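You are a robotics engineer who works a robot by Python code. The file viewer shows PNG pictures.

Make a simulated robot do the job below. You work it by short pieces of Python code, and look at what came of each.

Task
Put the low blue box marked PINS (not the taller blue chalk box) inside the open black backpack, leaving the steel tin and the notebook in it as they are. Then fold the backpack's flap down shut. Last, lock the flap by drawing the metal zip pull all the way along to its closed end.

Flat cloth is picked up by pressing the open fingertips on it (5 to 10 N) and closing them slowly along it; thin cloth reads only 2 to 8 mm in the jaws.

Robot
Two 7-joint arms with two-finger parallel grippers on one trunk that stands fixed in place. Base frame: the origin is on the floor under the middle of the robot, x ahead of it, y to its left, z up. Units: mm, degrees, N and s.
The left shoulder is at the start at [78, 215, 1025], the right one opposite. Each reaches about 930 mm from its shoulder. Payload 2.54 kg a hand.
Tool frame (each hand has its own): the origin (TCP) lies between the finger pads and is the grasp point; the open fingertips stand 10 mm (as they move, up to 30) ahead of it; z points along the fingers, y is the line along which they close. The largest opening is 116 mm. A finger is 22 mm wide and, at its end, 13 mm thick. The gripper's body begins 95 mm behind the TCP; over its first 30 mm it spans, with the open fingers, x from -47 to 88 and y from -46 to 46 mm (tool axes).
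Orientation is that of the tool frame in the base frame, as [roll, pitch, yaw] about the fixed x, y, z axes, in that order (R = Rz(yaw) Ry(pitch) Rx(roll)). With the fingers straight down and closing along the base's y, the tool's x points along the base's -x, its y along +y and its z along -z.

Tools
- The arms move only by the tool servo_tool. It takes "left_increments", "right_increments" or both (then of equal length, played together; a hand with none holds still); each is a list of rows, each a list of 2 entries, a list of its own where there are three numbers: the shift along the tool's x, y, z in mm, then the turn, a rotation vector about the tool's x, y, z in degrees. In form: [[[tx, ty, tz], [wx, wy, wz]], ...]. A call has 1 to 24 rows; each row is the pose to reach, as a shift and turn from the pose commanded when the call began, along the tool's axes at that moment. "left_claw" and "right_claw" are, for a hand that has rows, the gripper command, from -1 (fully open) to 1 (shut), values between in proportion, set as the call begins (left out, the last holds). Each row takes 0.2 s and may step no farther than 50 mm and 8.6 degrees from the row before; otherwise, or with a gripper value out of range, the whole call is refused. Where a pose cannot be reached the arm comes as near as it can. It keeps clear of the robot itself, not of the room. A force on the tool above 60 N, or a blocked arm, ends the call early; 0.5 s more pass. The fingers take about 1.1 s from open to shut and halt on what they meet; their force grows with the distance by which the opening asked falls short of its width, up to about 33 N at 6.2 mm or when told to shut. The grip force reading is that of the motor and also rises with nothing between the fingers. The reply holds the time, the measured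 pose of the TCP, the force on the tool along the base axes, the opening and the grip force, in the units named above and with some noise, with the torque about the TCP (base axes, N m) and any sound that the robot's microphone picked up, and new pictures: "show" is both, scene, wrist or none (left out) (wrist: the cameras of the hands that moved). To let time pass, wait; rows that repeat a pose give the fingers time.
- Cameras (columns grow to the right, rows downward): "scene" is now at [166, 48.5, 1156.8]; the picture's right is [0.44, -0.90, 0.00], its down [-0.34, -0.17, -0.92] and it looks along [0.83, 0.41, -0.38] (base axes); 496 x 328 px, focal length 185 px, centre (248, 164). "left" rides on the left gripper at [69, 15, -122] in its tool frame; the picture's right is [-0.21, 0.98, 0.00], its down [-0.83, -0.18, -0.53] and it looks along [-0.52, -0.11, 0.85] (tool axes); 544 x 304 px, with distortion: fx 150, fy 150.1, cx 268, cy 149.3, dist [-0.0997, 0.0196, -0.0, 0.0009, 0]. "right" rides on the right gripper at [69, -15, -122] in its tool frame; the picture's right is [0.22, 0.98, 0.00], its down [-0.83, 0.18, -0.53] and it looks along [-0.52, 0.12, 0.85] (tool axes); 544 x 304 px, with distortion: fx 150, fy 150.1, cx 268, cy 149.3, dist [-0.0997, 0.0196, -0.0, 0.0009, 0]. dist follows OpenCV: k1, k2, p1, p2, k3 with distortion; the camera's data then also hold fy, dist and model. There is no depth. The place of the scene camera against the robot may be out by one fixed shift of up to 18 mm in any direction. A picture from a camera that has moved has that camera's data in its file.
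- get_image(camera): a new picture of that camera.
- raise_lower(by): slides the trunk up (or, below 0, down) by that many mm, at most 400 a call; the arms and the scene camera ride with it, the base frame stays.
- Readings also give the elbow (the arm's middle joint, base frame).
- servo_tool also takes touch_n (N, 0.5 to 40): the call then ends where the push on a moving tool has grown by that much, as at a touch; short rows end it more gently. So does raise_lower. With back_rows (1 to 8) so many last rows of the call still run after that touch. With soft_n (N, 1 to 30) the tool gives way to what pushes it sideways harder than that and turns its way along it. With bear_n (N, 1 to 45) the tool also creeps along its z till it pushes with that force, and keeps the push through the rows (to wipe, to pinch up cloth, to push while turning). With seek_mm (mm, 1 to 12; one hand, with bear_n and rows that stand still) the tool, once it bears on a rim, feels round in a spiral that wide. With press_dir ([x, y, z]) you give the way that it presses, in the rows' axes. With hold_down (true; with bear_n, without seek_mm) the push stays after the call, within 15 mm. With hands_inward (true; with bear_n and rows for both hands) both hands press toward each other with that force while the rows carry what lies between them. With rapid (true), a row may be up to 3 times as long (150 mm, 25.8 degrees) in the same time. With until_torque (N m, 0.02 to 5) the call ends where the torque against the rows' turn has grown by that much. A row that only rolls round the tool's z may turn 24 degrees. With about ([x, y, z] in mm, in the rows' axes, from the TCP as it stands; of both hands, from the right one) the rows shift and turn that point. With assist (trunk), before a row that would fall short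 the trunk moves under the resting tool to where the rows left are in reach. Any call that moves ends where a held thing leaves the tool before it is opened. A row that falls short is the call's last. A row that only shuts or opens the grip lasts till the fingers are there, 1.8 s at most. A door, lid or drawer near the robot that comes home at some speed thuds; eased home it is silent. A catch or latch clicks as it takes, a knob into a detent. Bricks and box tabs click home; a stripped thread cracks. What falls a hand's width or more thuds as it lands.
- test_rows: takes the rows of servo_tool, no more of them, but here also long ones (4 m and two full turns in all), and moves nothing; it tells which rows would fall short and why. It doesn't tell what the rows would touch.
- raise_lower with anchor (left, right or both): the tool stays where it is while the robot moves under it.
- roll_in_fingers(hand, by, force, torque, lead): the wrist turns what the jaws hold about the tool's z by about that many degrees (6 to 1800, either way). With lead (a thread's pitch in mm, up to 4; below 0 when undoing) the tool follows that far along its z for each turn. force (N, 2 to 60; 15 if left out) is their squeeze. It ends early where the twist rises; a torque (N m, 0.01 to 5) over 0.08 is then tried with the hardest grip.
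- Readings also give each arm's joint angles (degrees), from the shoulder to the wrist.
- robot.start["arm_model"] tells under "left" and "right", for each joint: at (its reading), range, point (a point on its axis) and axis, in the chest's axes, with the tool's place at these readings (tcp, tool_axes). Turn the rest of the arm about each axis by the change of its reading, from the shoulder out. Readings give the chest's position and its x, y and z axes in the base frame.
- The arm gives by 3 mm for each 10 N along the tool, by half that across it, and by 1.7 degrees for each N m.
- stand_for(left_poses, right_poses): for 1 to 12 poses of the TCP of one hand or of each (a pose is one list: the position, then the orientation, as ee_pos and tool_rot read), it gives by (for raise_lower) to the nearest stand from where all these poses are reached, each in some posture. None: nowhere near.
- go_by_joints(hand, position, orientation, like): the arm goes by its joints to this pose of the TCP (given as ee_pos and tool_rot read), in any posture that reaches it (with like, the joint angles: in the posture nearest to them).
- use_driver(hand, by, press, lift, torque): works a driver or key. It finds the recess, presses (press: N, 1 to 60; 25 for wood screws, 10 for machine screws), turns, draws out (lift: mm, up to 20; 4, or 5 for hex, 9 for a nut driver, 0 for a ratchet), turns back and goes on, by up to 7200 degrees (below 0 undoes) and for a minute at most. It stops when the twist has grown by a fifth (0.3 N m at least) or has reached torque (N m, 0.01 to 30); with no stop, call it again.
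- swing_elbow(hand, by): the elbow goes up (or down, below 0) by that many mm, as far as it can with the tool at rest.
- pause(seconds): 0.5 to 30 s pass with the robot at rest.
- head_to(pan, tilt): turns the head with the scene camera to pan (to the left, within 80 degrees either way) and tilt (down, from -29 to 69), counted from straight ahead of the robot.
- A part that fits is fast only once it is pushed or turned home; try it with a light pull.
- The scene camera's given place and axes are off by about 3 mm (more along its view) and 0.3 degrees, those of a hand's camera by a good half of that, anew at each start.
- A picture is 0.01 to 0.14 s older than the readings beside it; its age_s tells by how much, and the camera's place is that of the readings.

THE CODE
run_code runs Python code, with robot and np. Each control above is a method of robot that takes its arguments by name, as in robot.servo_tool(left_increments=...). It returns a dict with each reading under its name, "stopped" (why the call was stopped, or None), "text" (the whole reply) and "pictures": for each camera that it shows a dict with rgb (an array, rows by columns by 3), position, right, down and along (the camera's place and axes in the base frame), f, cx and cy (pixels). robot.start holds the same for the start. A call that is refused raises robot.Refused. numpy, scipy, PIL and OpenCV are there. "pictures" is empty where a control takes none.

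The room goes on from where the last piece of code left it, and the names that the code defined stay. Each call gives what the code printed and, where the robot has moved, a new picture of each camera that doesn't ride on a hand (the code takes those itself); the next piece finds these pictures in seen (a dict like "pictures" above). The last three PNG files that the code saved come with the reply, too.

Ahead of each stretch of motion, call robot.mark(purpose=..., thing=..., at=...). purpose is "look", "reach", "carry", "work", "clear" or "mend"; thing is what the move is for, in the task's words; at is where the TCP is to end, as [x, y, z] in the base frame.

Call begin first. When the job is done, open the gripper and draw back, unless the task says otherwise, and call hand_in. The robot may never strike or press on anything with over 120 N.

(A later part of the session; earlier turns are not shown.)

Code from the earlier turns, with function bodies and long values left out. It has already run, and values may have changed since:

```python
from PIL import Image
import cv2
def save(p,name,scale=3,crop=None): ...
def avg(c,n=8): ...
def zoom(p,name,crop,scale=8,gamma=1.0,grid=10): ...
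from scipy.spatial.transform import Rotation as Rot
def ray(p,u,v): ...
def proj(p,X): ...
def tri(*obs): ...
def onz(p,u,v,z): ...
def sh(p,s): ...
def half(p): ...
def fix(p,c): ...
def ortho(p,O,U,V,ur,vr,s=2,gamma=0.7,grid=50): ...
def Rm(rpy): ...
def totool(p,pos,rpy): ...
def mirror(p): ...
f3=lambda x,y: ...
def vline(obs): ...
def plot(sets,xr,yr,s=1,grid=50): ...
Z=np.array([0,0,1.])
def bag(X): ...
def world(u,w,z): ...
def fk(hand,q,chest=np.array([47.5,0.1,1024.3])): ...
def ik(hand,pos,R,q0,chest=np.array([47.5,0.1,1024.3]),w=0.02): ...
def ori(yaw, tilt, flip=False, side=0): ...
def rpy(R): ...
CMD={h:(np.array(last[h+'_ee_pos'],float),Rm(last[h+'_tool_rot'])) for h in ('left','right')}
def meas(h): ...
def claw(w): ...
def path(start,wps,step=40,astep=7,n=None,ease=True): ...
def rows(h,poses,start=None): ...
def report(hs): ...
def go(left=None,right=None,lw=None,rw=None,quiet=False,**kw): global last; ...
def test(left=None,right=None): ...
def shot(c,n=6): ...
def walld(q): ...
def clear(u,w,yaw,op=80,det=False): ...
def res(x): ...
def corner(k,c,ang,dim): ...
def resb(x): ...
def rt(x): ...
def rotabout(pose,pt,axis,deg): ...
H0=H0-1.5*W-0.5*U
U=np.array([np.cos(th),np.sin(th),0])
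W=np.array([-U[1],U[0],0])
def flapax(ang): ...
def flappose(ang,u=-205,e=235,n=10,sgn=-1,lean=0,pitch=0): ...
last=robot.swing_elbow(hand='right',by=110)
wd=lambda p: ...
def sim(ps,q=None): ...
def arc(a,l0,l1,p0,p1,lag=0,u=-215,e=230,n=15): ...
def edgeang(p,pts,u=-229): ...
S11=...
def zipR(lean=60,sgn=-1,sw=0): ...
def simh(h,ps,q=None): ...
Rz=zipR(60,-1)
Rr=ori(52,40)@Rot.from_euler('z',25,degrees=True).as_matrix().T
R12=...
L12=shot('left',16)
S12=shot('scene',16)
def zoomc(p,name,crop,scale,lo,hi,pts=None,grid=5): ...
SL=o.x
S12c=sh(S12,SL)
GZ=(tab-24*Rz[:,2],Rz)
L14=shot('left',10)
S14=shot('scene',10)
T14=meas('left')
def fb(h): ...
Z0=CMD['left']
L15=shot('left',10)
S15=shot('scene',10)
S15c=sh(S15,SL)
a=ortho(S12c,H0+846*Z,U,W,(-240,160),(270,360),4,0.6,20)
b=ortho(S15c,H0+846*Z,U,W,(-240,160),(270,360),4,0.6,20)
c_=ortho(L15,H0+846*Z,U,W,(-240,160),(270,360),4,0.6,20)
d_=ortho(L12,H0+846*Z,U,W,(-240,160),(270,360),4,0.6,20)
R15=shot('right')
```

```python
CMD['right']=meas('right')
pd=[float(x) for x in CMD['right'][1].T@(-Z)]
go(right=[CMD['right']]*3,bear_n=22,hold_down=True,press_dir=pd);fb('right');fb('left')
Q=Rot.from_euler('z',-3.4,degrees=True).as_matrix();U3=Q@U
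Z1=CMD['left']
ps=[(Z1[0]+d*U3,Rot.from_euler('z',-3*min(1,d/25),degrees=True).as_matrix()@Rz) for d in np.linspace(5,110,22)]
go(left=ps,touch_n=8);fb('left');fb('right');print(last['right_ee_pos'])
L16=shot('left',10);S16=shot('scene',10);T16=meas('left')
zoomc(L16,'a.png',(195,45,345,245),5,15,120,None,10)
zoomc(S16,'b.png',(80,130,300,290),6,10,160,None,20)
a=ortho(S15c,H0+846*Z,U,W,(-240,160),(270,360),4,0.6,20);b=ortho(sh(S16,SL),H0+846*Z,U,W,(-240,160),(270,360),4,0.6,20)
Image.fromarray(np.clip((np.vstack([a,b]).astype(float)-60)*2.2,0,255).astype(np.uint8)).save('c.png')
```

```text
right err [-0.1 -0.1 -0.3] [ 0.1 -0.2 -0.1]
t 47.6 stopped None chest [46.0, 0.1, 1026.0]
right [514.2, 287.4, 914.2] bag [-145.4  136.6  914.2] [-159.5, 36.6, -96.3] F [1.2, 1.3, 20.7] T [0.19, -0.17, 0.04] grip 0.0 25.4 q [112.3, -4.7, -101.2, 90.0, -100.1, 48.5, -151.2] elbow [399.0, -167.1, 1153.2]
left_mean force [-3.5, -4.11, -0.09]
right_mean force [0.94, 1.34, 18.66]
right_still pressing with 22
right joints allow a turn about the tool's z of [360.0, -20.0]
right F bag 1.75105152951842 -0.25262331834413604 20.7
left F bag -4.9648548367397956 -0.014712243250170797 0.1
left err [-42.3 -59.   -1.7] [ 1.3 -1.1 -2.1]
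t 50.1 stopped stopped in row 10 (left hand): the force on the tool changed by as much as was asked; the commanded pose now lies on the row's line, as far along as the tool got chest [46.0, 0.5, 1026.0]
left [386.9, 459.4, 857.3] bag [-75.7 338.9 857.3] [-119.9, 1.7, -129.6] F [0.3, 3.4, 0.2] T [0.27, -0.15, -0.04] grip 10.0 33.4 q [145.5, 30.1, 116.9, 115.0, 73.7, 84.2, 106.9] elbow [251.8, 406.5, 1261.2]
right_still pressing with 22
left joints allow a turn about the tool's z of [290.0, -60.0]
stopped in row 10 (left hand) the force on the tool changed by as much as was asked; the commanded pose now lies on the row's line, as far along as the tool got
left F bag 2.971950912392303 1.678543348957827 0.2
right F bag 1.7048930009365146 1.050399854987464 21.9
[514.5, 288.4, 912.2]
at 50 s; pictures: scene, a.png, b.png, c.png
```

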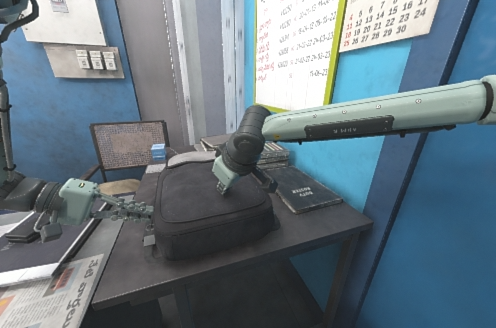

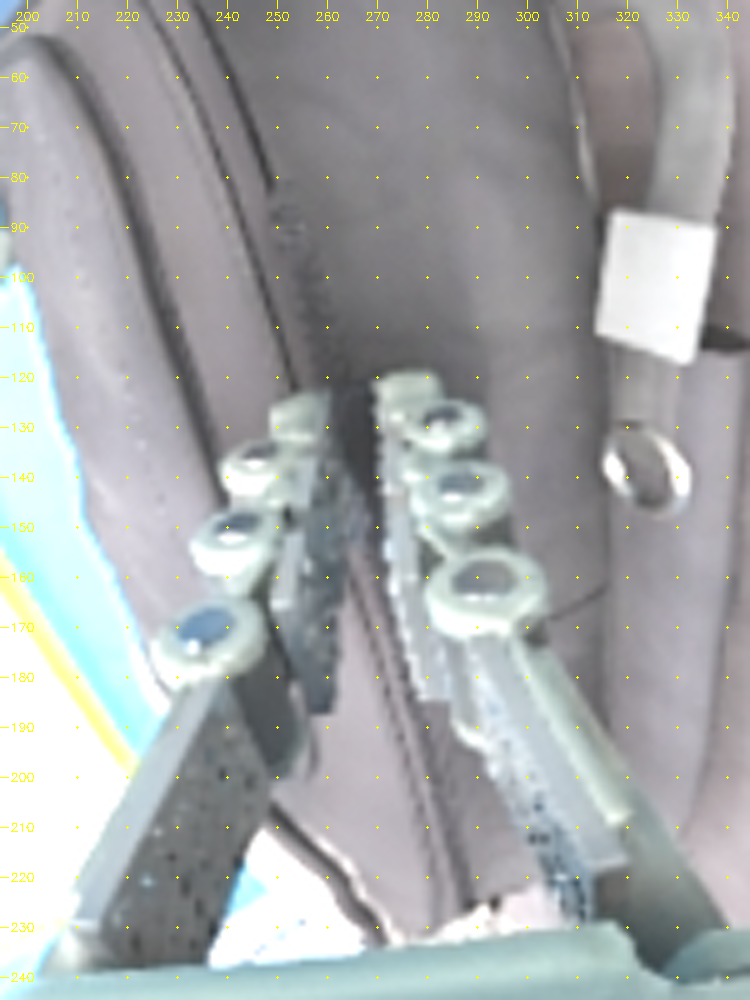

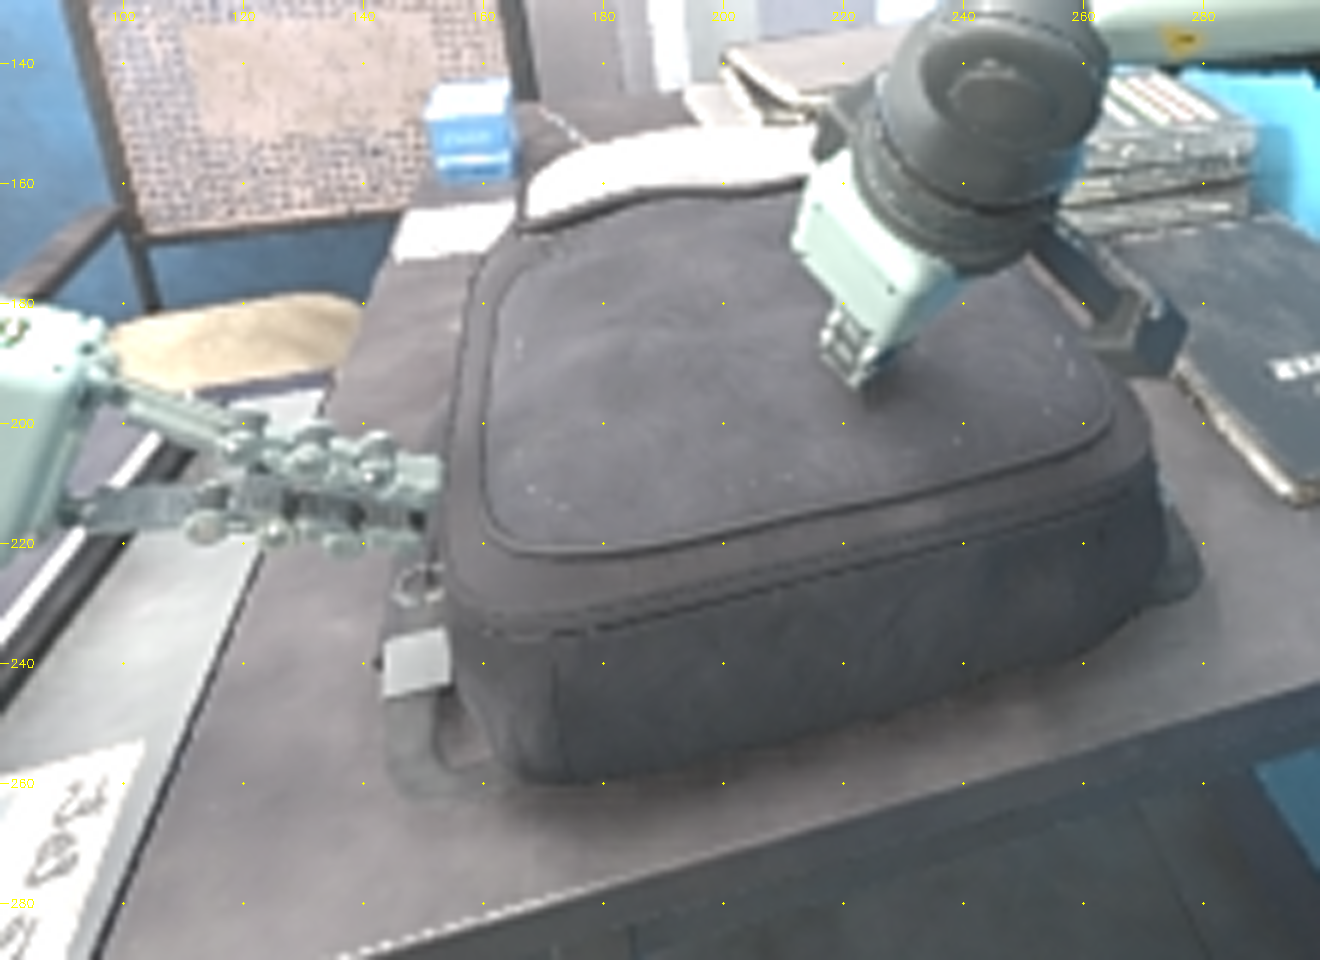

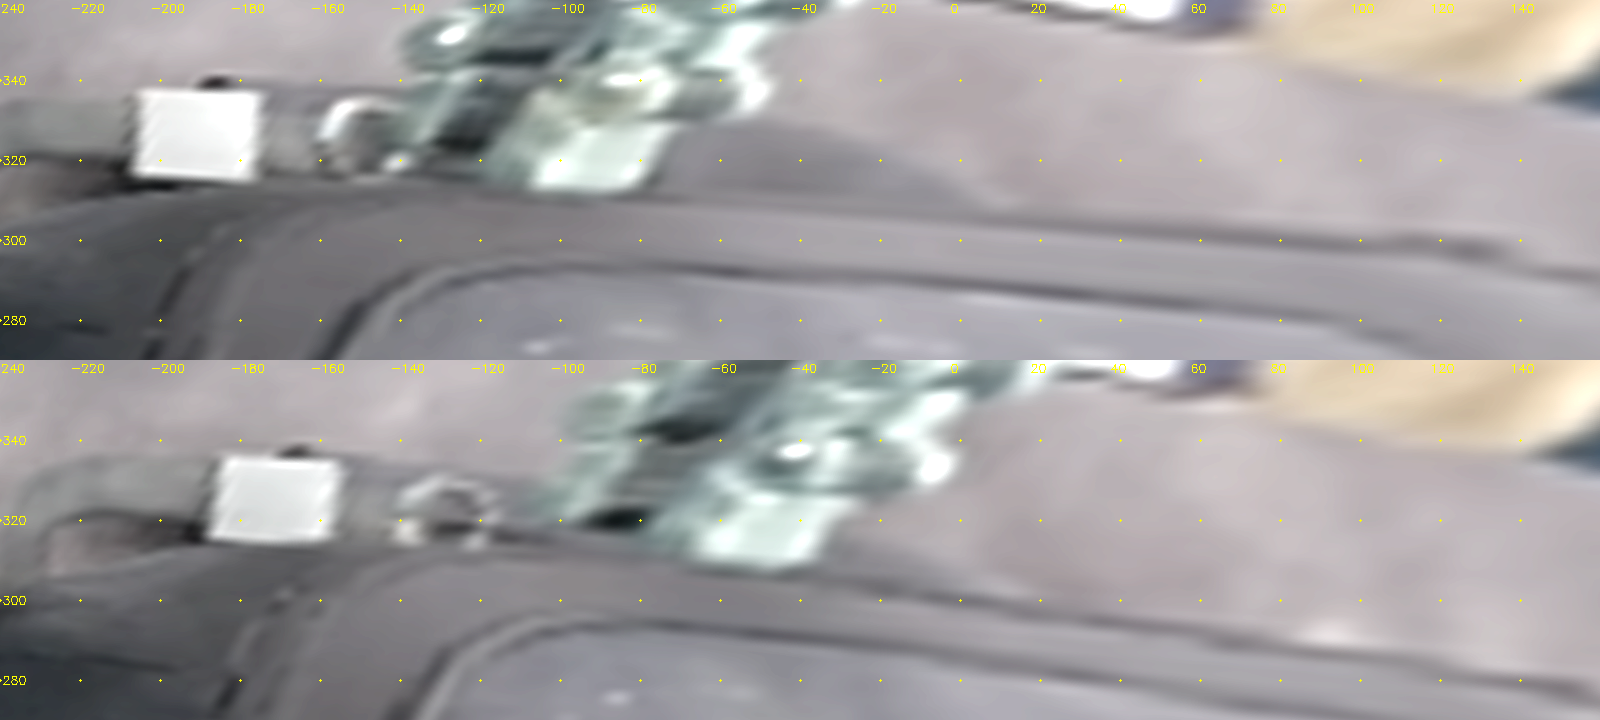

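```python
a=zoom(S11,'a.png',(140,125,350,220),7,0.8,10);b=zoom(S16,'a.png',(140,125,350,220),7,0.8,10)
Image.fromarray(np.vstack([a,b])).save('a.png')
R16=shot('right',10)
a=zoom(R12,'b.png',(40,0,260,200),4,0.7,20);b=zoom(R16,'b.png',(40,0,260,200),4,0.7,20)
Image.fromarray(np.hstack([a,b])).save('b.png')
S16=shot('scene',20);L16=shot('left',20)
zoomc(S16,'c1.png',(130,190,175,235),18,10,170,None,5);zoomc(L16,'c2.png',(240,105,294,159),15,5,110,None,5)
Image.fromarray(np.hstack([np.array(Image.open('c1.png')),np.array(Image.open('c2.png'))])).save('c.png')
import os;os.remove('c1.png');os.remove('c2.png')
```

```text
at 50 s; pictures: a.png, b.png, c.png
```

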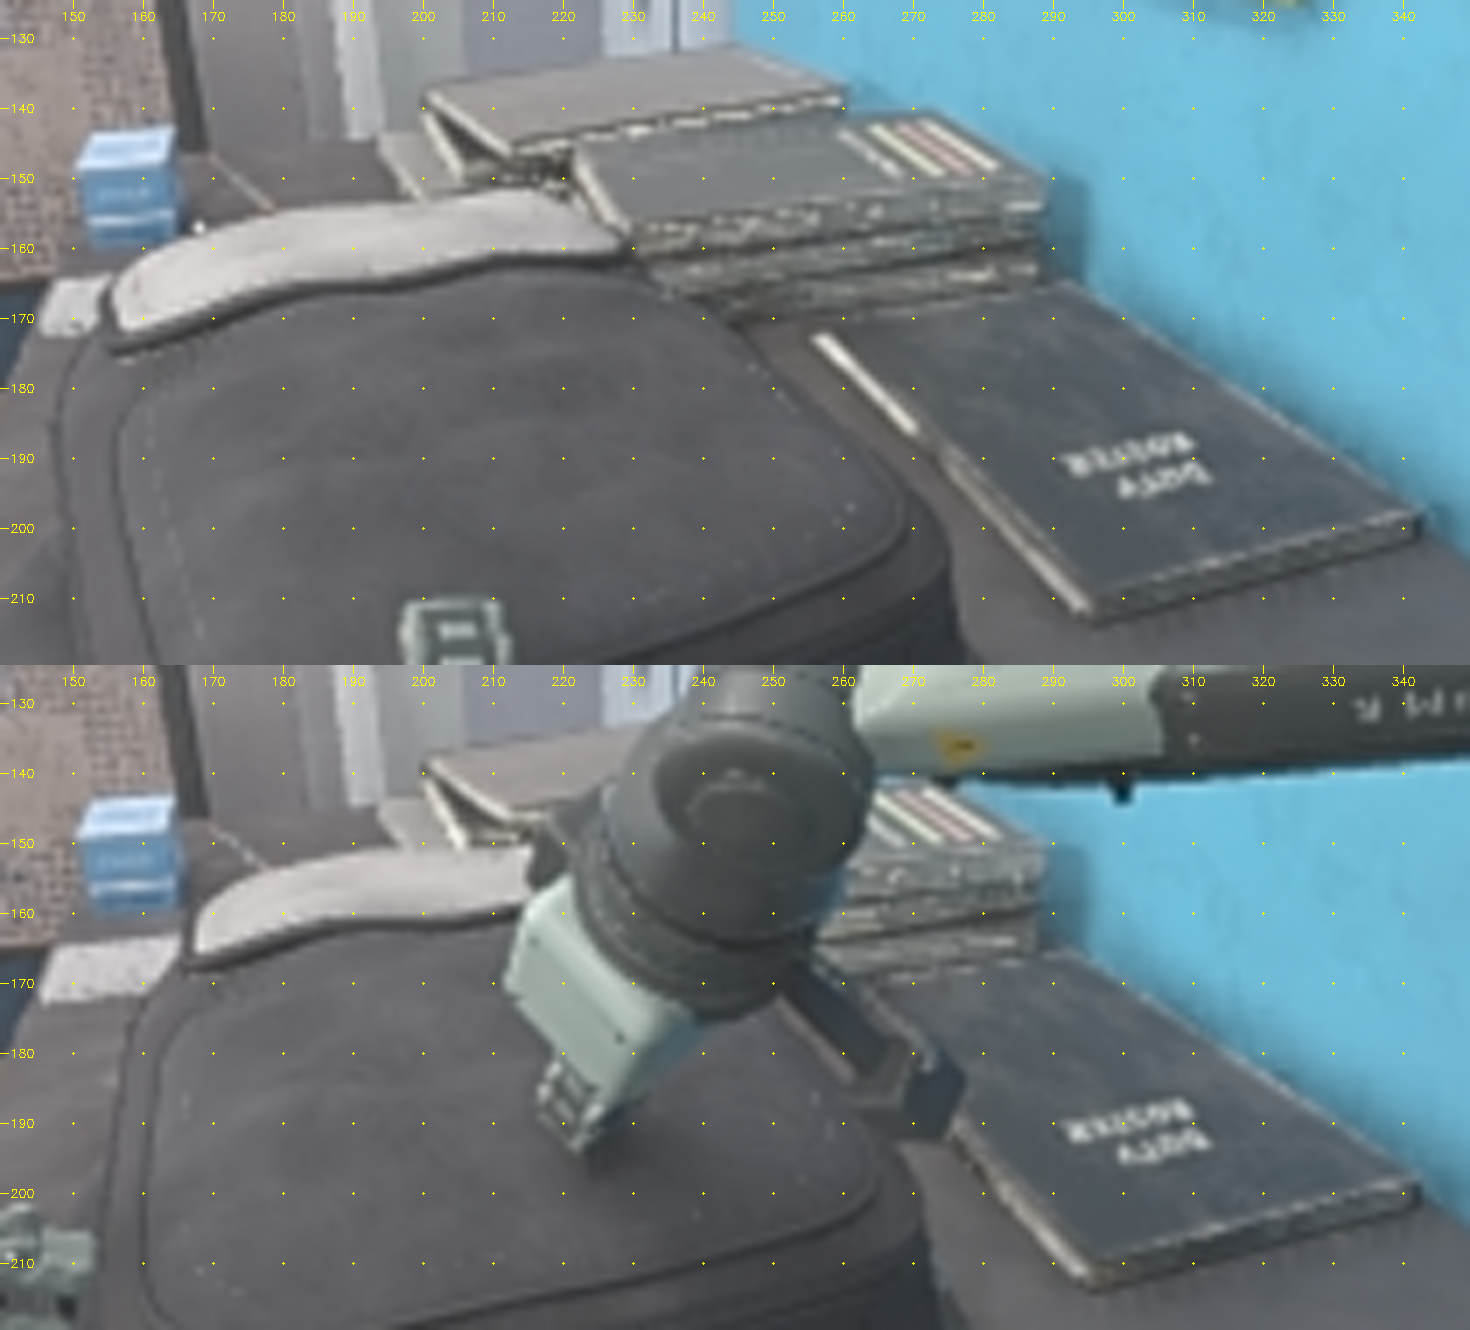

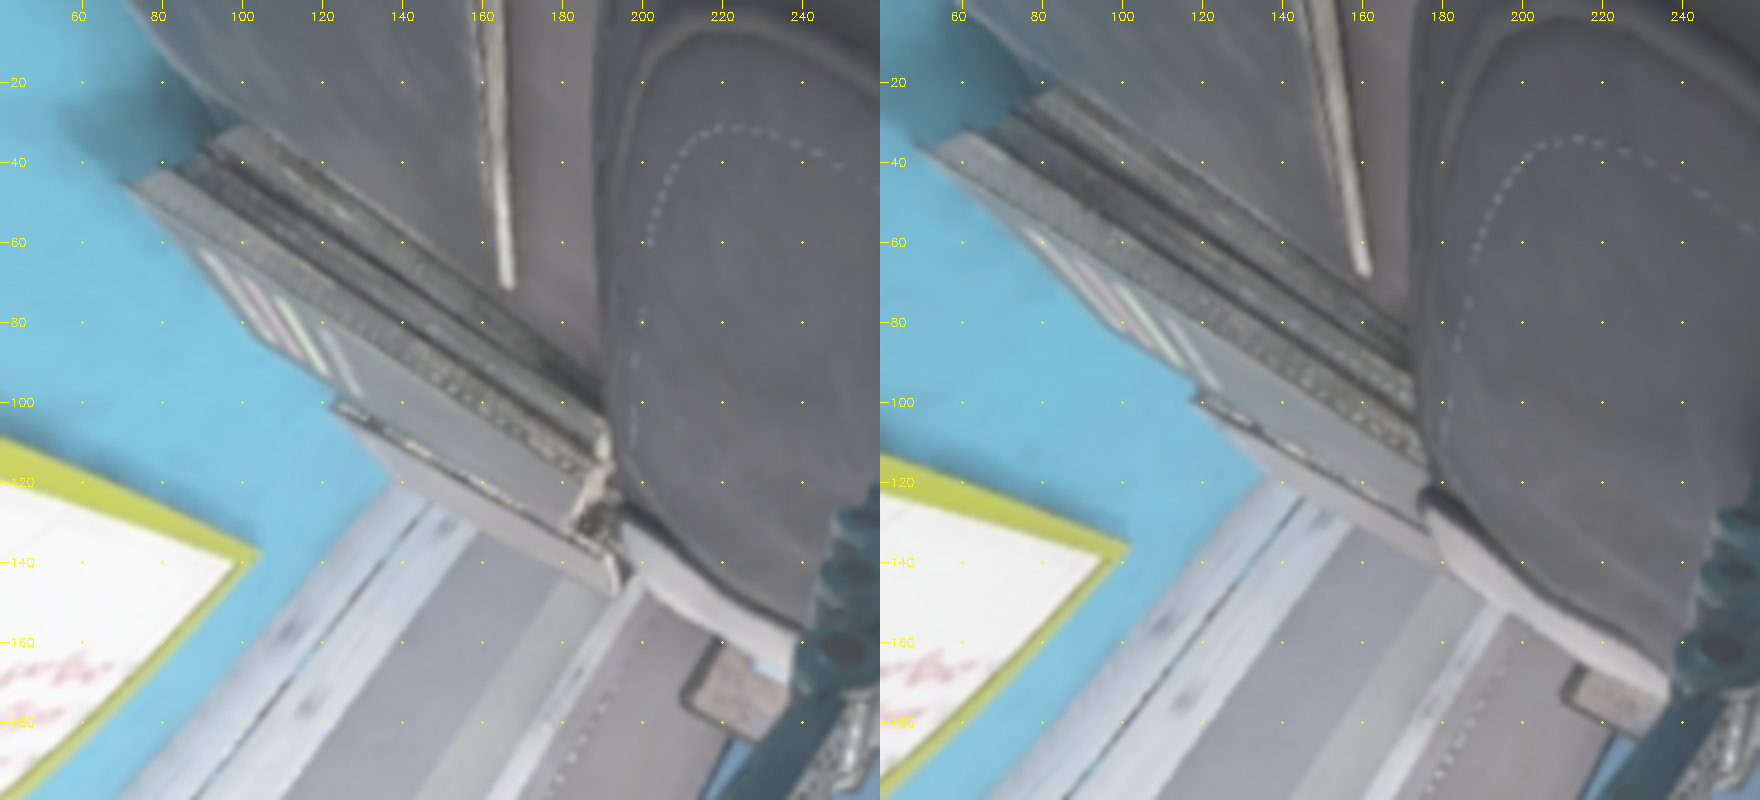

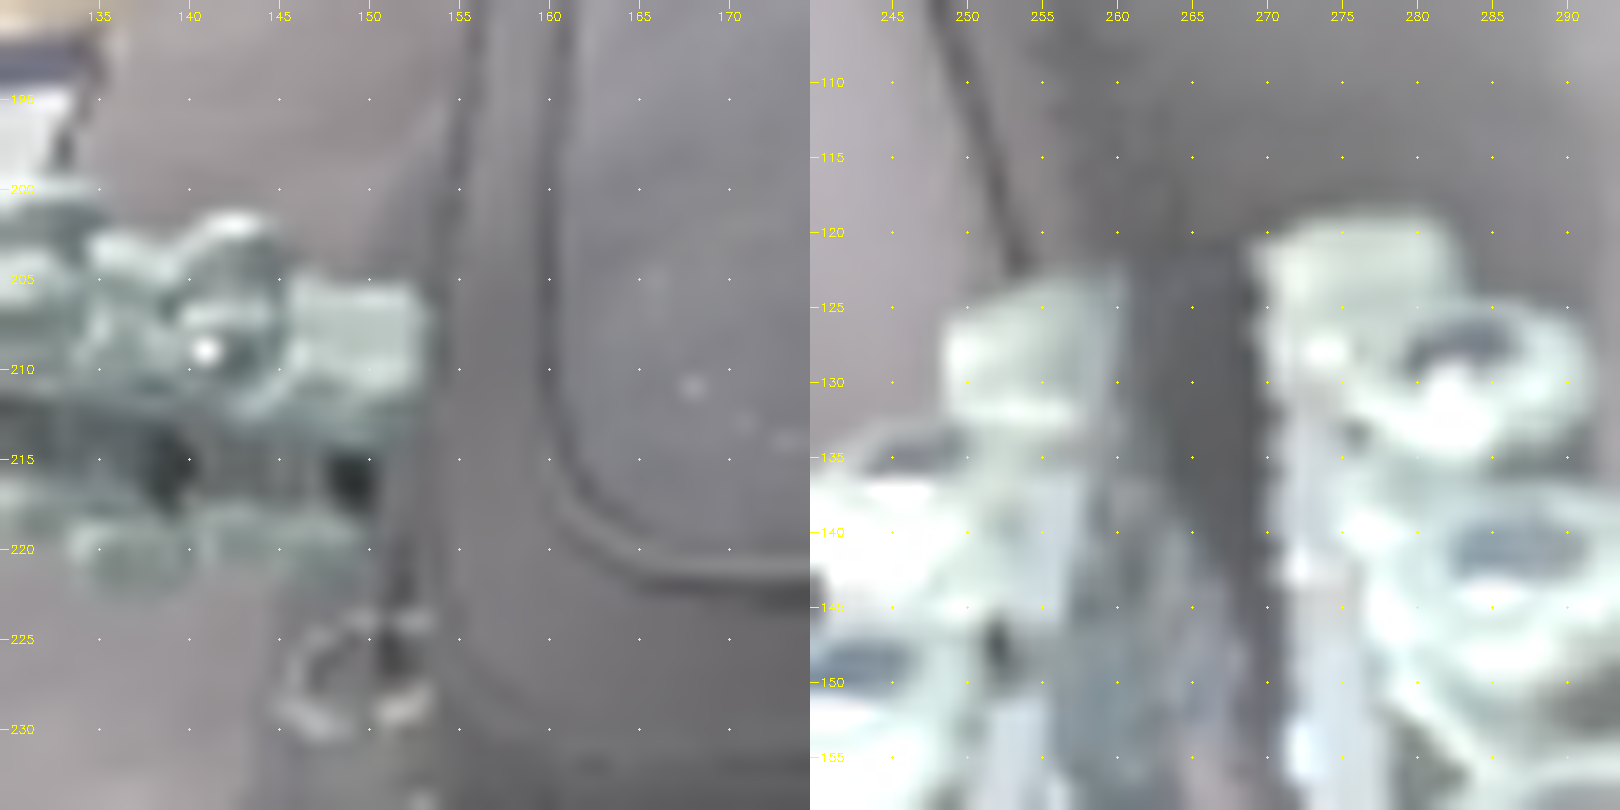

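```python
tabt=T14[1].T@(world(-197.5,323.2,847)-T14[0]);tab2=T16[0]+T16[1]@tabt;print(tabt,bag(tab2))
print(bag(tri((sh(S16,SL),149.3,215.8),(L16,265.3,121.8))[0]))
Q=Rot.from_euler('z',-8.2,degrees=True).as_matrix();U3=Q@U;W3=Q@W
Rz2=Q@zipR(70,-1)
GZ2=(tab2-26.3*Rz2[:,2],Rz2)
tipR=meas('right')[0]+30*meas('right')[1][:,2];print(bag(tipR))
CMD['right']=meas('right')
tgt=world(-118,252,884)-30*Rr[:,2]
pr=path(CMD['right'],[(CMD['right'][0]+14*Z+12*W,Rr),(tgt+16*Z-35*W,Rr),(tgt,Rr)],n=8)
pl=[CMD['left']]*2+path(CMD['left'],[GZ2],n=6)
print(np.array([bag(p+30*R[:,2]) for p,R in pr]))
t=robot.test_rows(left_increments=rows('left',pl+[(GZ2[0]+d*U3,Rz2) for d in (0,60,120,180,240)]),right_increments=rows('right',pr+[(tgt-20*Z,Rr)]*5))['text'];print(t)
```

```text
[-0.7 -0.5 22.8] [-76.5 318.9 846.4]
[-88.2 319.7 847. ]
[-124.6  135.7  889.7]
[[-124.9  139.8  896.4]
 [-125.1  150.1  903.2]
 [-123.2  169.4  902.8]
 [-120.4  191.5  901.9]
 [-118.2  213.2  900.3]
 [-117.6  232.7  895.2]
 [-117.8  245.9  887.8]
 [-118.   252.   884. ]]
every row is in reach
at 50 s; pictures: scene
```

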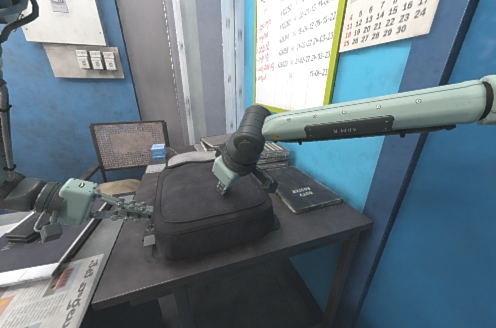

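```python
tgt=world(-118,252,889)-30*Rr[:,2]
pr=path(CMD['right'],[(CMD['right'][0]+14*Z+10*W,Rr),(tgt+13*Z-35*W,Rr),(tgt,Rr)],n=8)
pl=[CMD['left']]*3+path(CMD['left'],[GZ2],n=5)
robot.mark(purpose='mend',thing='metal zip pull',at=list(GZ2[0]))
go(left=pl,right=pr,lw=18);fb('left');fb('right')
pd=[float(x) for x in CMD['right'][1].T@(-Z)]
go(right=[CMD['right']]*6,bear_n=22,hold_down=True,press_dir=pd);fb('right');fb('left')
L17=shot('left',12);S17=shot('scene',12);T17=meas('left');print(bag(T17[0]),bag(GZ2[0]))
def pair(Sx,Lx,cs):
    zoomc(Sx,'c1.png',cs,18,10,170,None,5);zoomc(Lx,'c2.png',(240,105,294,159),15,5,110,None,5)
    Image.fromarray(np.hstack([np.array(Image.open('c1.png')),np.array(Image.open('c2.png'))])).save('c.png')
    os.remove('c1.png');os.remove('c2.png')
pair(S17,L17,(130,190,175,235))
a=ortho(sh(S16,SL),H0+846*Z,U,W,(-200,200),(250,350),4,0.6,20);b=ortho(sh(S17,SL),H0+846*Z,U,W,(-200,200),(250,350),4,0.6,20)
Image.fromarray(np.clip((np.vstack([a,b]).astype(float)-60)*2.2,0,255).astype(np.uint8)).save('b.png')
```

```text
left err [-2.3 -2.2  0.6] [-0.7  0.8  0.2]
right err [ 4.4 -6.3  0.2] [-0.8 -0.4 -0.6]
t 52.2 stopped None chest [46.3, -1.8, 1025.6]
left [382.6, 462.0, 856.0] bag [-76. 344. 856.] [-110.1, -1.0, -132.5] F [-1.0, -0.2, 0.6] T [-0.03, -0.01, -0.03] grip 18.5 0.0 q [145.0, 39.0, 119.2, 108.9, 70.2, 91.0, 107.3] elbow [234.4, 450.4, 1233.2]
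right [427.1, 353.8, 912.2] bag [-140.   246.   912.2] [-159.9, 34.9, -96.9] F [5.9, -12.6, 25.9] T [-0.22, -0.36, -0.14] grip 0.0 27.2 q [116.0, -17.6, -98.2, 87.7, -100.6, 54.1, -140.2] elbow [373.1, -90.8, 1168.0]
left joints allow a turn about the tool's z of [290.0, -70.0]
right joints allow a turn about the tool's z of [330.0, -30.0]
left F bag -0.731231474649236 0.7108449412370491 0.6
right F bag -7.042193178780884 -11.999063098122786 25.9
right err [ 1.5 -6.3 -0.4] [-0.6 -0.2 -0.4]
t 53.5 stopped None chest [46.4, -1.6, 1025.4]
right [424.2, 353.8, 911.6] bag [-141.6  248.4  911.6] [-160.2, 35.1, -96.9] F [2.7, -8.3, 21.4] T [-0.13, -0.29, -0.09] grip 0.0 27.3 q [115.9, -17.6, -98.1, 87.8, -100.5, 54.0, -140.2] elbow [373.1, -90.8, 1168.0]
left_mean force [-0.16, -0.2, -0.1]
right_mean force [3.89, -8.93, 22.41]
right_still pressing with 22
right joints allow a turn about the tool's z of [330.0, -30.0]
right F bag -5.310950525865682 -6.926312475755555 21.4
left F bag -0.2472378565866047 -0.16992187107744985 0.2
[-75.9 344.1 856.5] [-72.9 343.3 855.4]
at 54 s; pictures: scene, c.png, b.png
```

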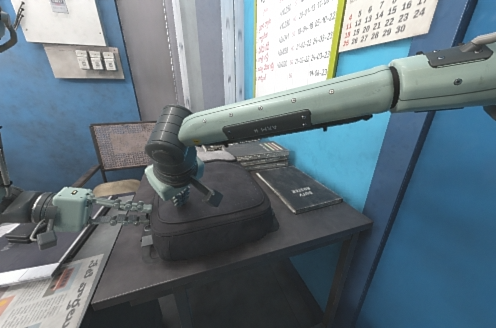

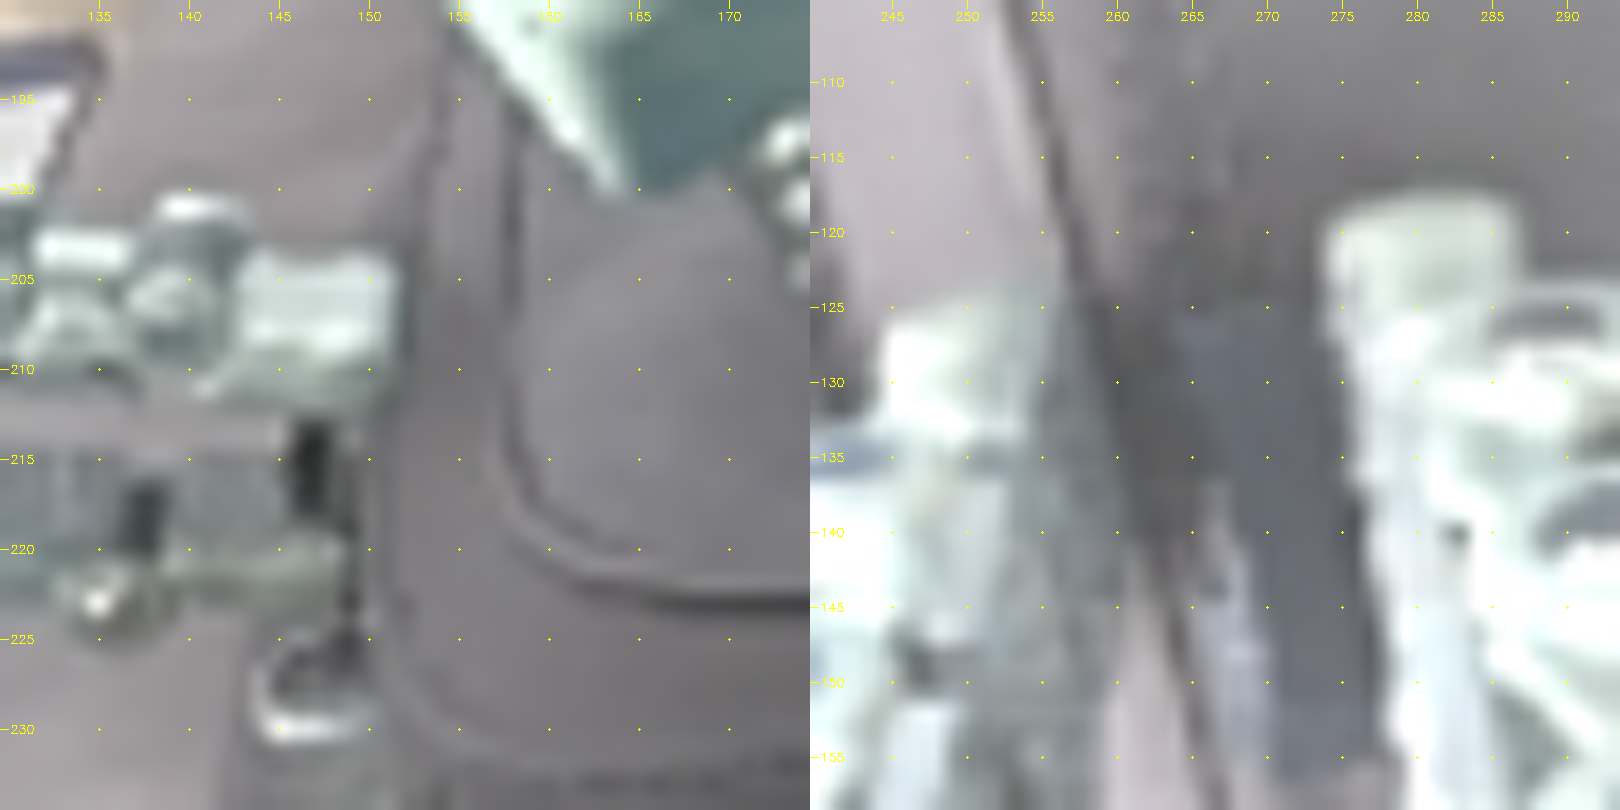

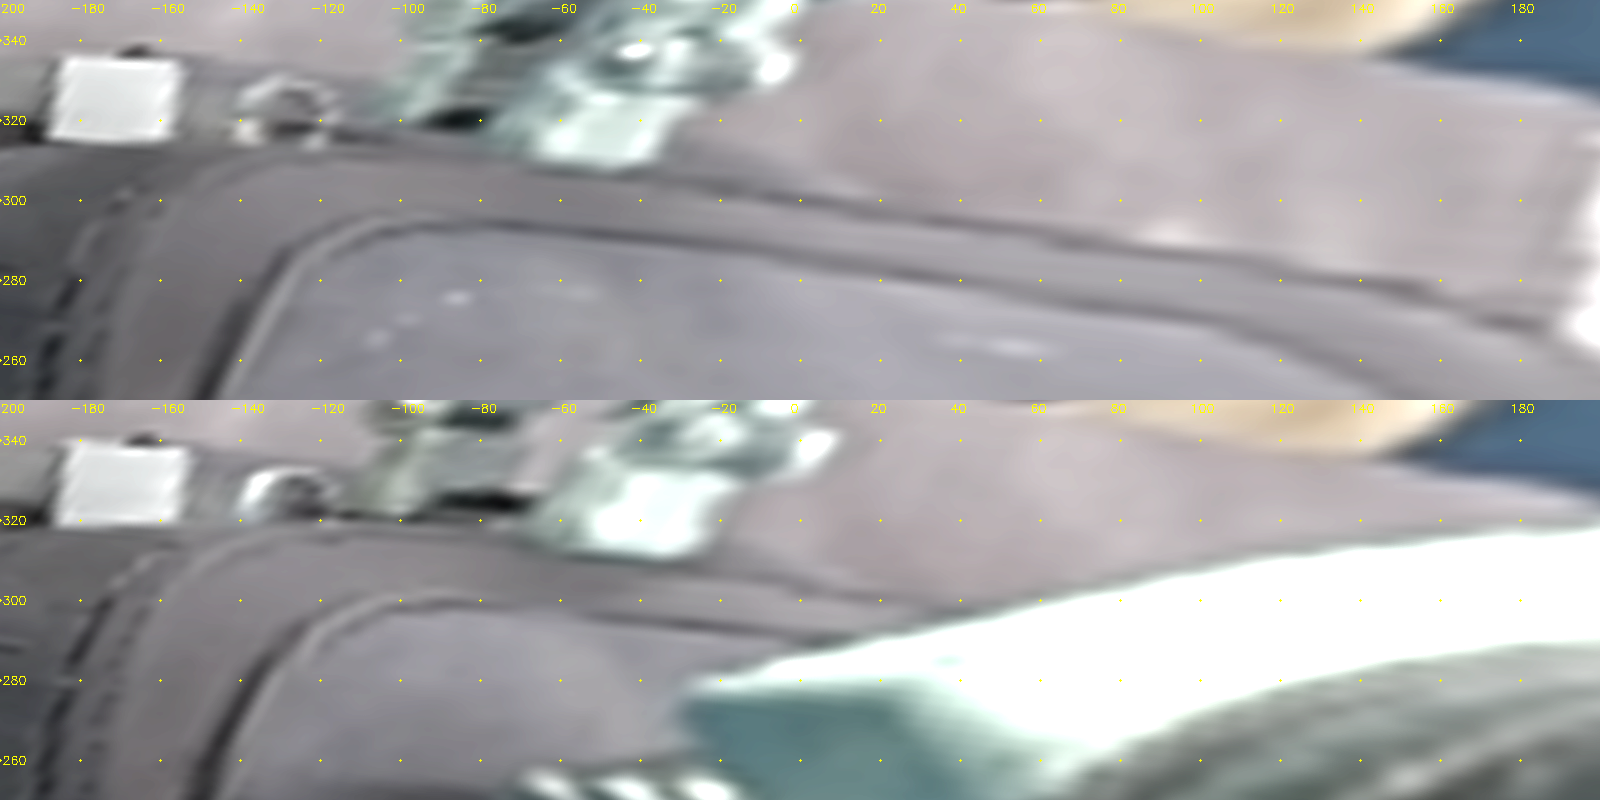

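```python
X,r=tri((sh(S17,SL),146.7,215.7),(L17,268.3,125.2));print(bag(X),r,T17[1].T@(X-T17[0]))
X16,r=tri((sh(S16,SL),149.3,215.8),(L16,265.3,121.8));print(bag(X16),r,T16[1].T@(X16-T16[0]))
a=ortho(L16,H0+846*Z,U,W,(-200,200),(250,350),4,0.6,20);b=ortho(L17,H0+846*Z,U,W,(-200,200),(250,350),4,0.6,20)
Image.fromarray(np.clip((np.vstack([a,b]).astype(float)-60)*2.2,0,255).astype(np.uint8)).save('b.png')
ims=[ortho(sh(p,SL),H0+846*Z,U,W,(-260,60),(-60,360),2.0,0.6,20) for p in (S12,S16,S17)]
Image.fromarray(np.clip((np.hstack(ims).astype(float)-50)*2.2,0,255).astype(np.uint8)).save('a.png')
def reg(pa,pb):
    A=[cv2.cvtColor(ortho(sh(p,SL),H0+850*Z,U,W,(-260,60),(-60,360),1.0,0.6,0),cv2.COLOR_RGB2GRAY).astype(np.float32) for p in (pa,pb)]
    A=[a-cv2.GaussianBlur(a,(0,0),5) for a in A]
    m=np.zeros(A[0].shape,np.uint8);m[45:380,35:125]=1;m[300:400,35:280]=1
    M=np.eye(2,3,dtype=np.float32);cc,M=cv2.findTransformECC(A[0],A[1],M,cv2.MOTION_EUCLIDEAN,(3,200,1e-6),m,5)
    return cc,-np.degrees(np.arctan2(M[1,0],M[0,0]))
print(reg(S16,S17))
```

```text
[-85.9 324.3 848.5] [array([0.1, 0.5]), array([-0.8,  0.9])] [ 7.1  0.4 22.5]
[-88.2 319.7 847. ] [array([0. , 0.7]), array([-1. ,  1.3])] [11.  -1.5 22.5]
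(0.32330440835365015, np.float32(-0.87659276))
at 54 s; pictures: b.png, a.png
```

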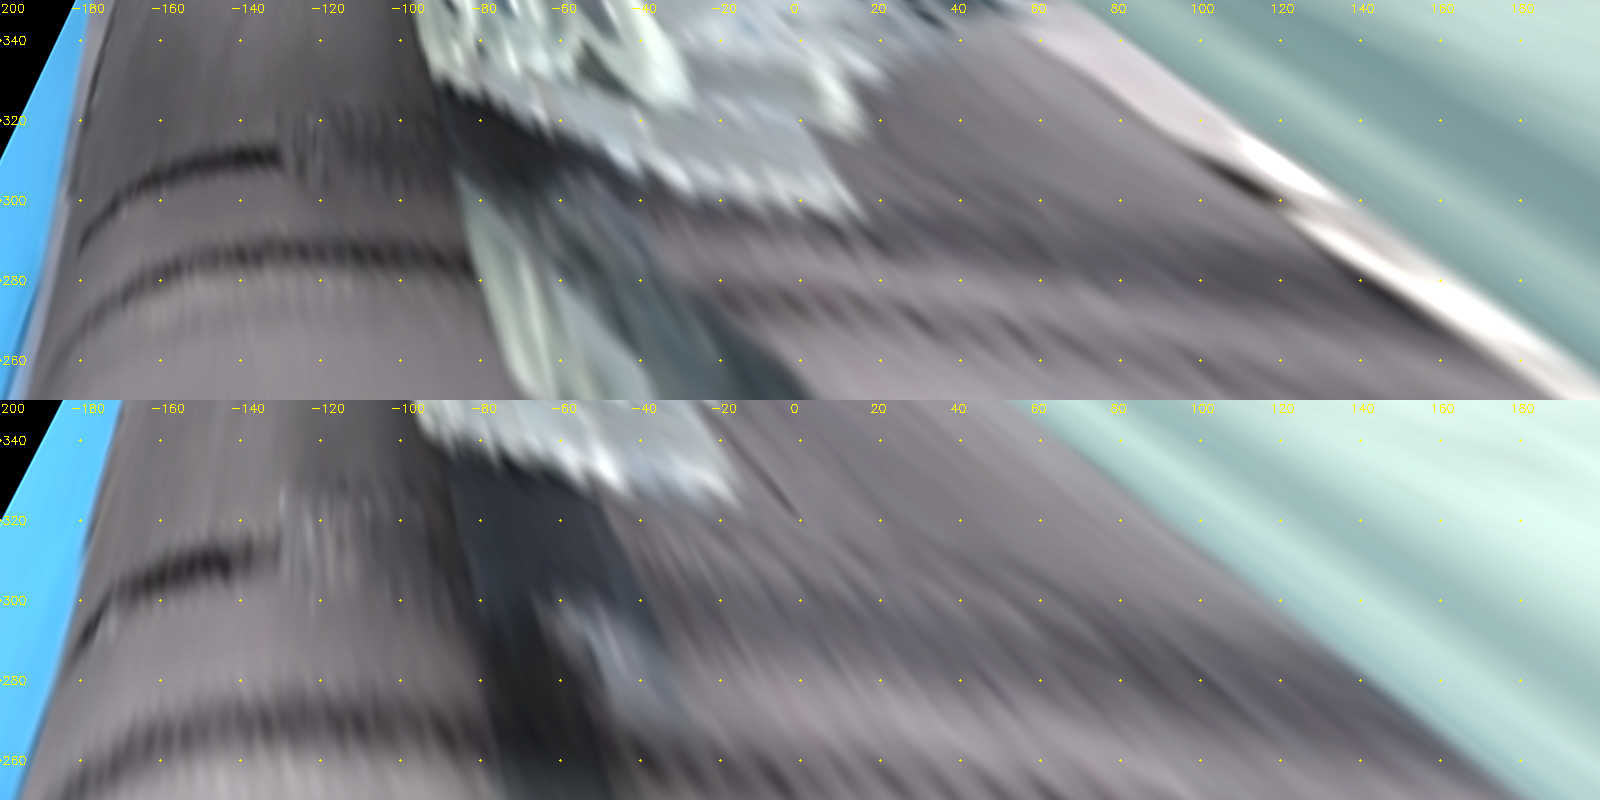

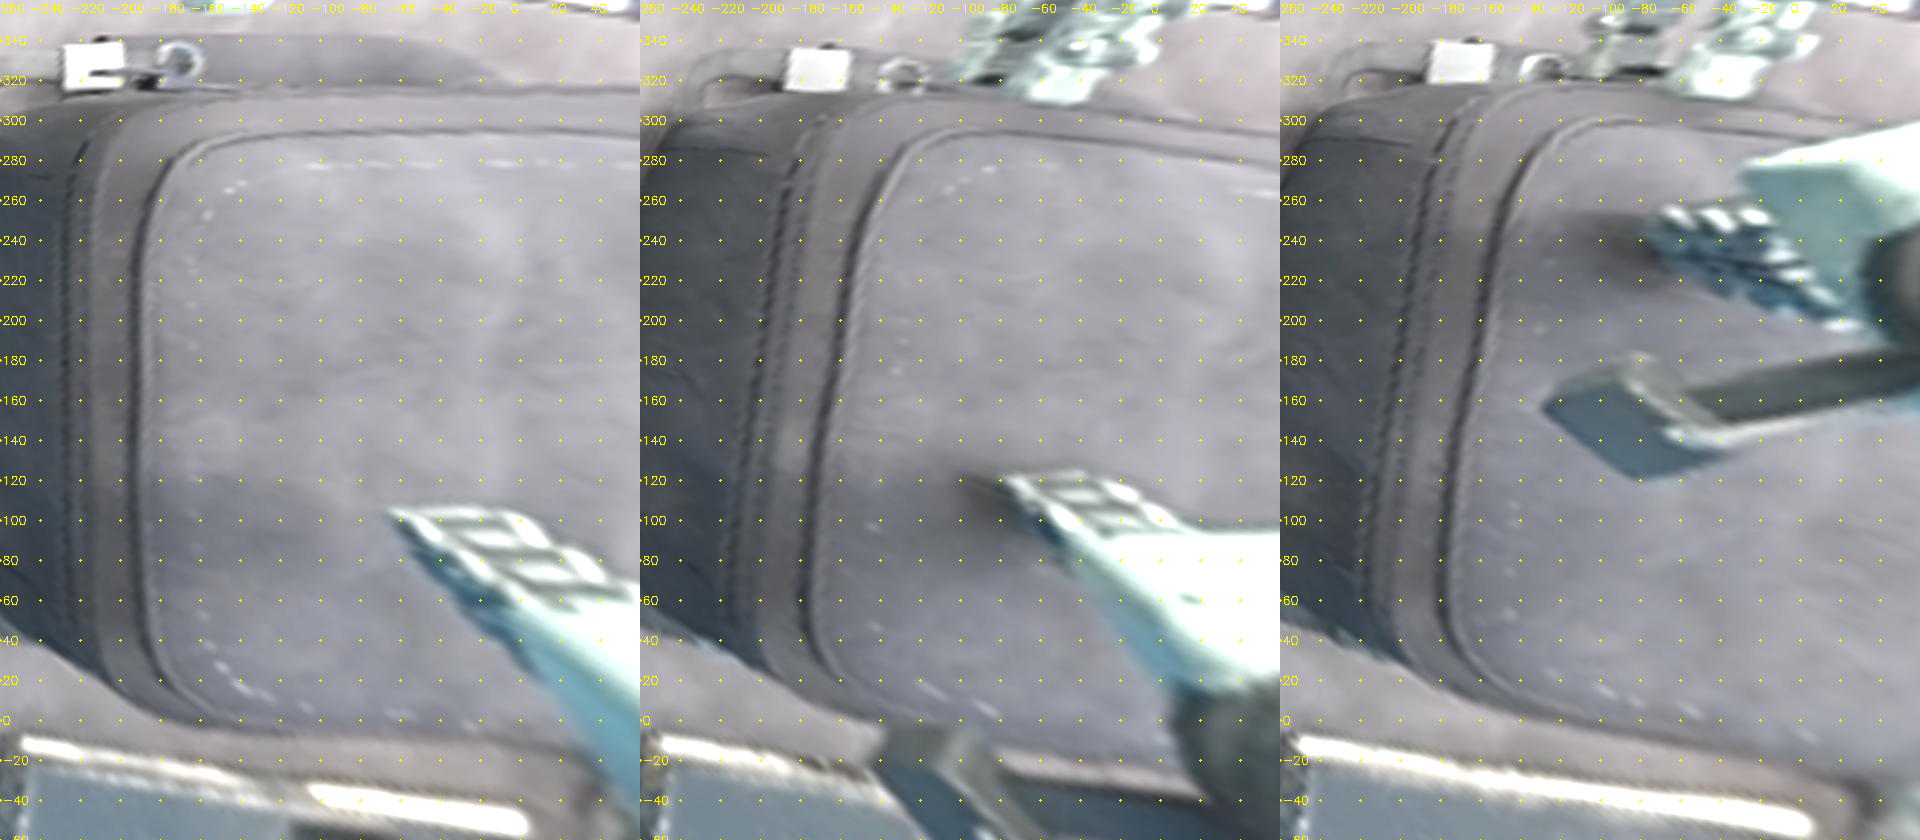

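```python
Q=Rot.from_euler('z',-8.8,degrees=True).as_matrix();U3=Q@U;W3=Q@W;Rz2=Q@zipR(70,-1)
c0=CMD['right']
go(right=[(c0[0]+f*(-4.5*W-5*U),c0[1]) for f in (0.5,1,1)],bear_n=22,hold_down=True,press_dir=pd,quiet=True);fb('right')
GZ3=(X+12*U3-26.3*Rz2[:,2]+1.2*Rz2[:,1],Rz2);print(bag(GZ3[0]))
go(left=[GZ3]*5,lw=0);fb('left');fb('right')
L18=shot('left',12);S18=shot('scene',12);T18=meas('left')
pair(S18,L18,(130,190,175,235))
```

```text
right err [-2.8  5.  -0.3] [0.4 0.4 0.7]
right F bag 0.6437222224339877 -0.4069664609579611 22.4
[-70.2 347.3 856.4]
left err [-1.  -1.8 -0.2] [0.1 0.4 0.1]
t 55.4 stopped None chest [46.6, -1.1, 1025.6]
left [382.1, 466.9, 856.2] bag [-72.3 347.1 856.2] [-110.4, -0.2, -133.2] F [0.9, -1.3, -0.5] T [0.36, -0.34, -0.09] grip 10.4 33.0 q [144.9, 39.2, 119.0, 108.0, 69.6, 91.2, 106.8] elbow [237.6, 445.0, 1232.2]
left_mean force [-0.55, -0.44, -0.57]
right_mean force [0.09, -0.09, 20.59]
right_still pressing with 22
left joints allow a turn about the tool's z of [290.0, -70.0]
left F bag -0.5615984319762709 -1.4780416777620968 -0.5
right F bag -1.6997963675834682 -1.4109189589590354 25.3
at 55 s; pictures: scene, c.png
```

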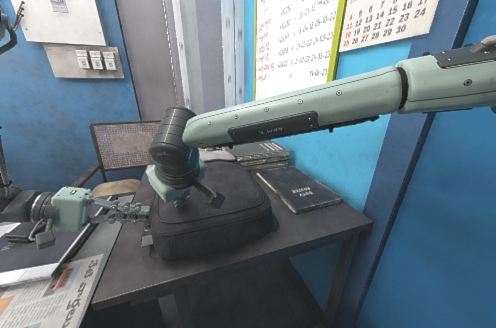

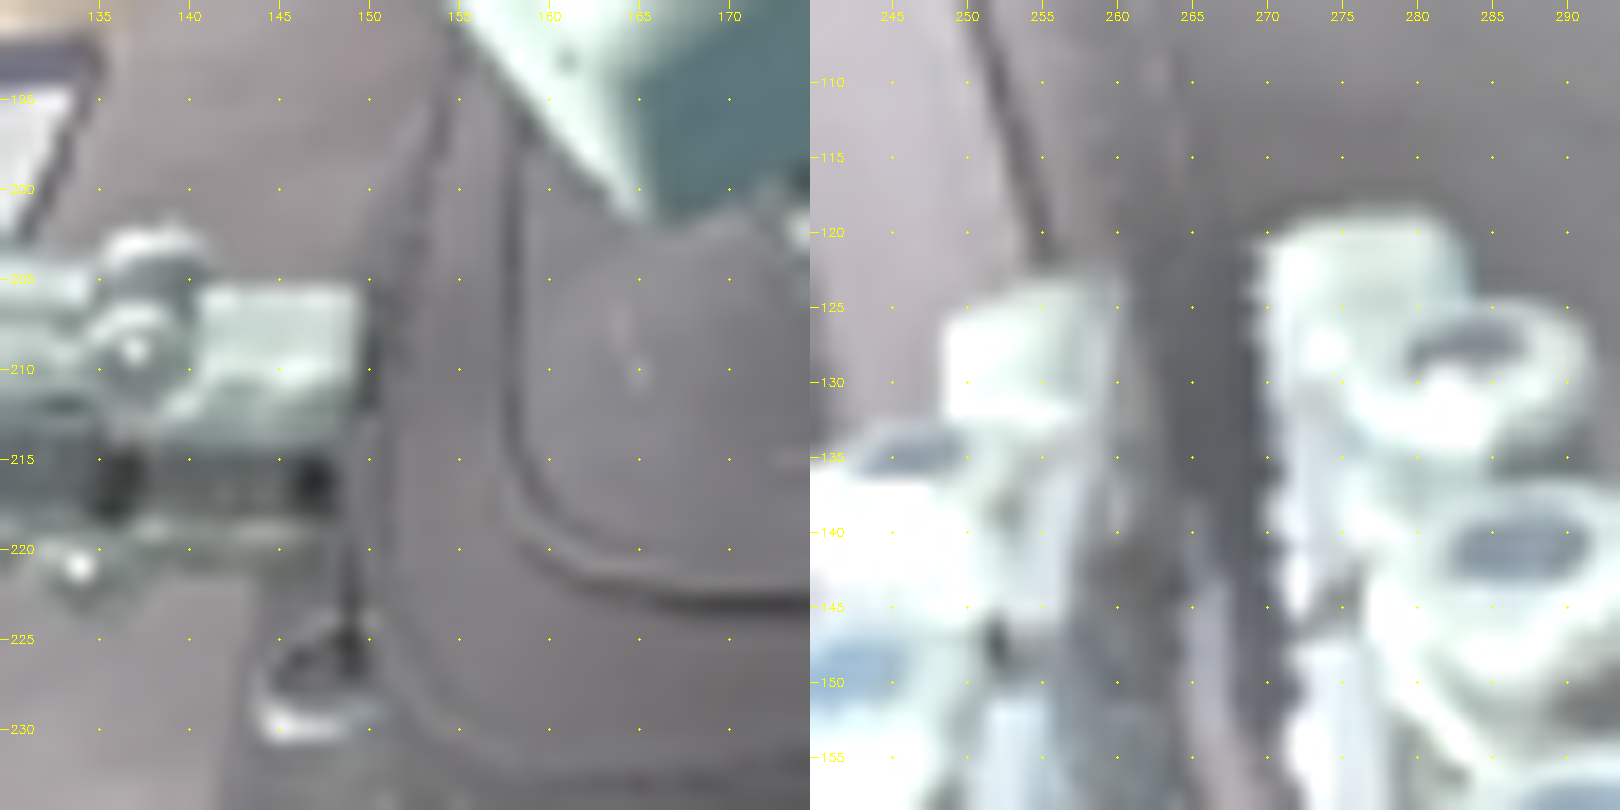

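```python
robot.mark(purpose='work',thing='metal zip pull',at=list(GZ3[0]+195*U3))
go(left=[(GZ3[0]+d*U3,Rz2) for d in np.linspace(5,50,10)],touch_n=12);fb('left');fb('right');print(last['right_ee_pos'])
L19=shot('left',10);S19=shot('scene',10);T19=meas('left')
zoomc(L19,'a.png',(195,45,345,245),5,15,120,None,10)
ims=[ortho(sh(p,SL),H0+846*Z,U,W,(-260,140),(-60,380),2.0,0.6,20) for p in (S18,S19)]
Image.fromarray(np.clip((np.hstack(ims).astype(float)-50)*2.2,0,255).astype(np.uint8)).save('b.png')
```

```text
left err [ 0.1 -1.2  0. ] [-0.1  0.2 -0.1]
t 57.8 stopped None chest [46.6, -1.5, 1025.7]
left [417.5, 503.9, 856.4] bag [-21.7 338.9 856.4] [-110.1, -0.2, -133.4] F [0.0, -3.6, -0.9] T [0.31, -0.1, -0.3] grip 10.4 32.8 q [141.8, 41.9, 123.2, 97.6, 70.9, 92.0, 113.9] elbow [239.6, 460.1, 1215.2]
right_still pressing with 22
left joints allow a turn about the tool's z of [290.0, -60.0]
left F bag -2.9668542790392567 -2.0390624529293984 -0.9
right F bag 1.488523772872675 0.6590121224931279 20.4
[421.7, 352.2, 909.7]
at 58 s; pictures: scene, a.png, b.png
```

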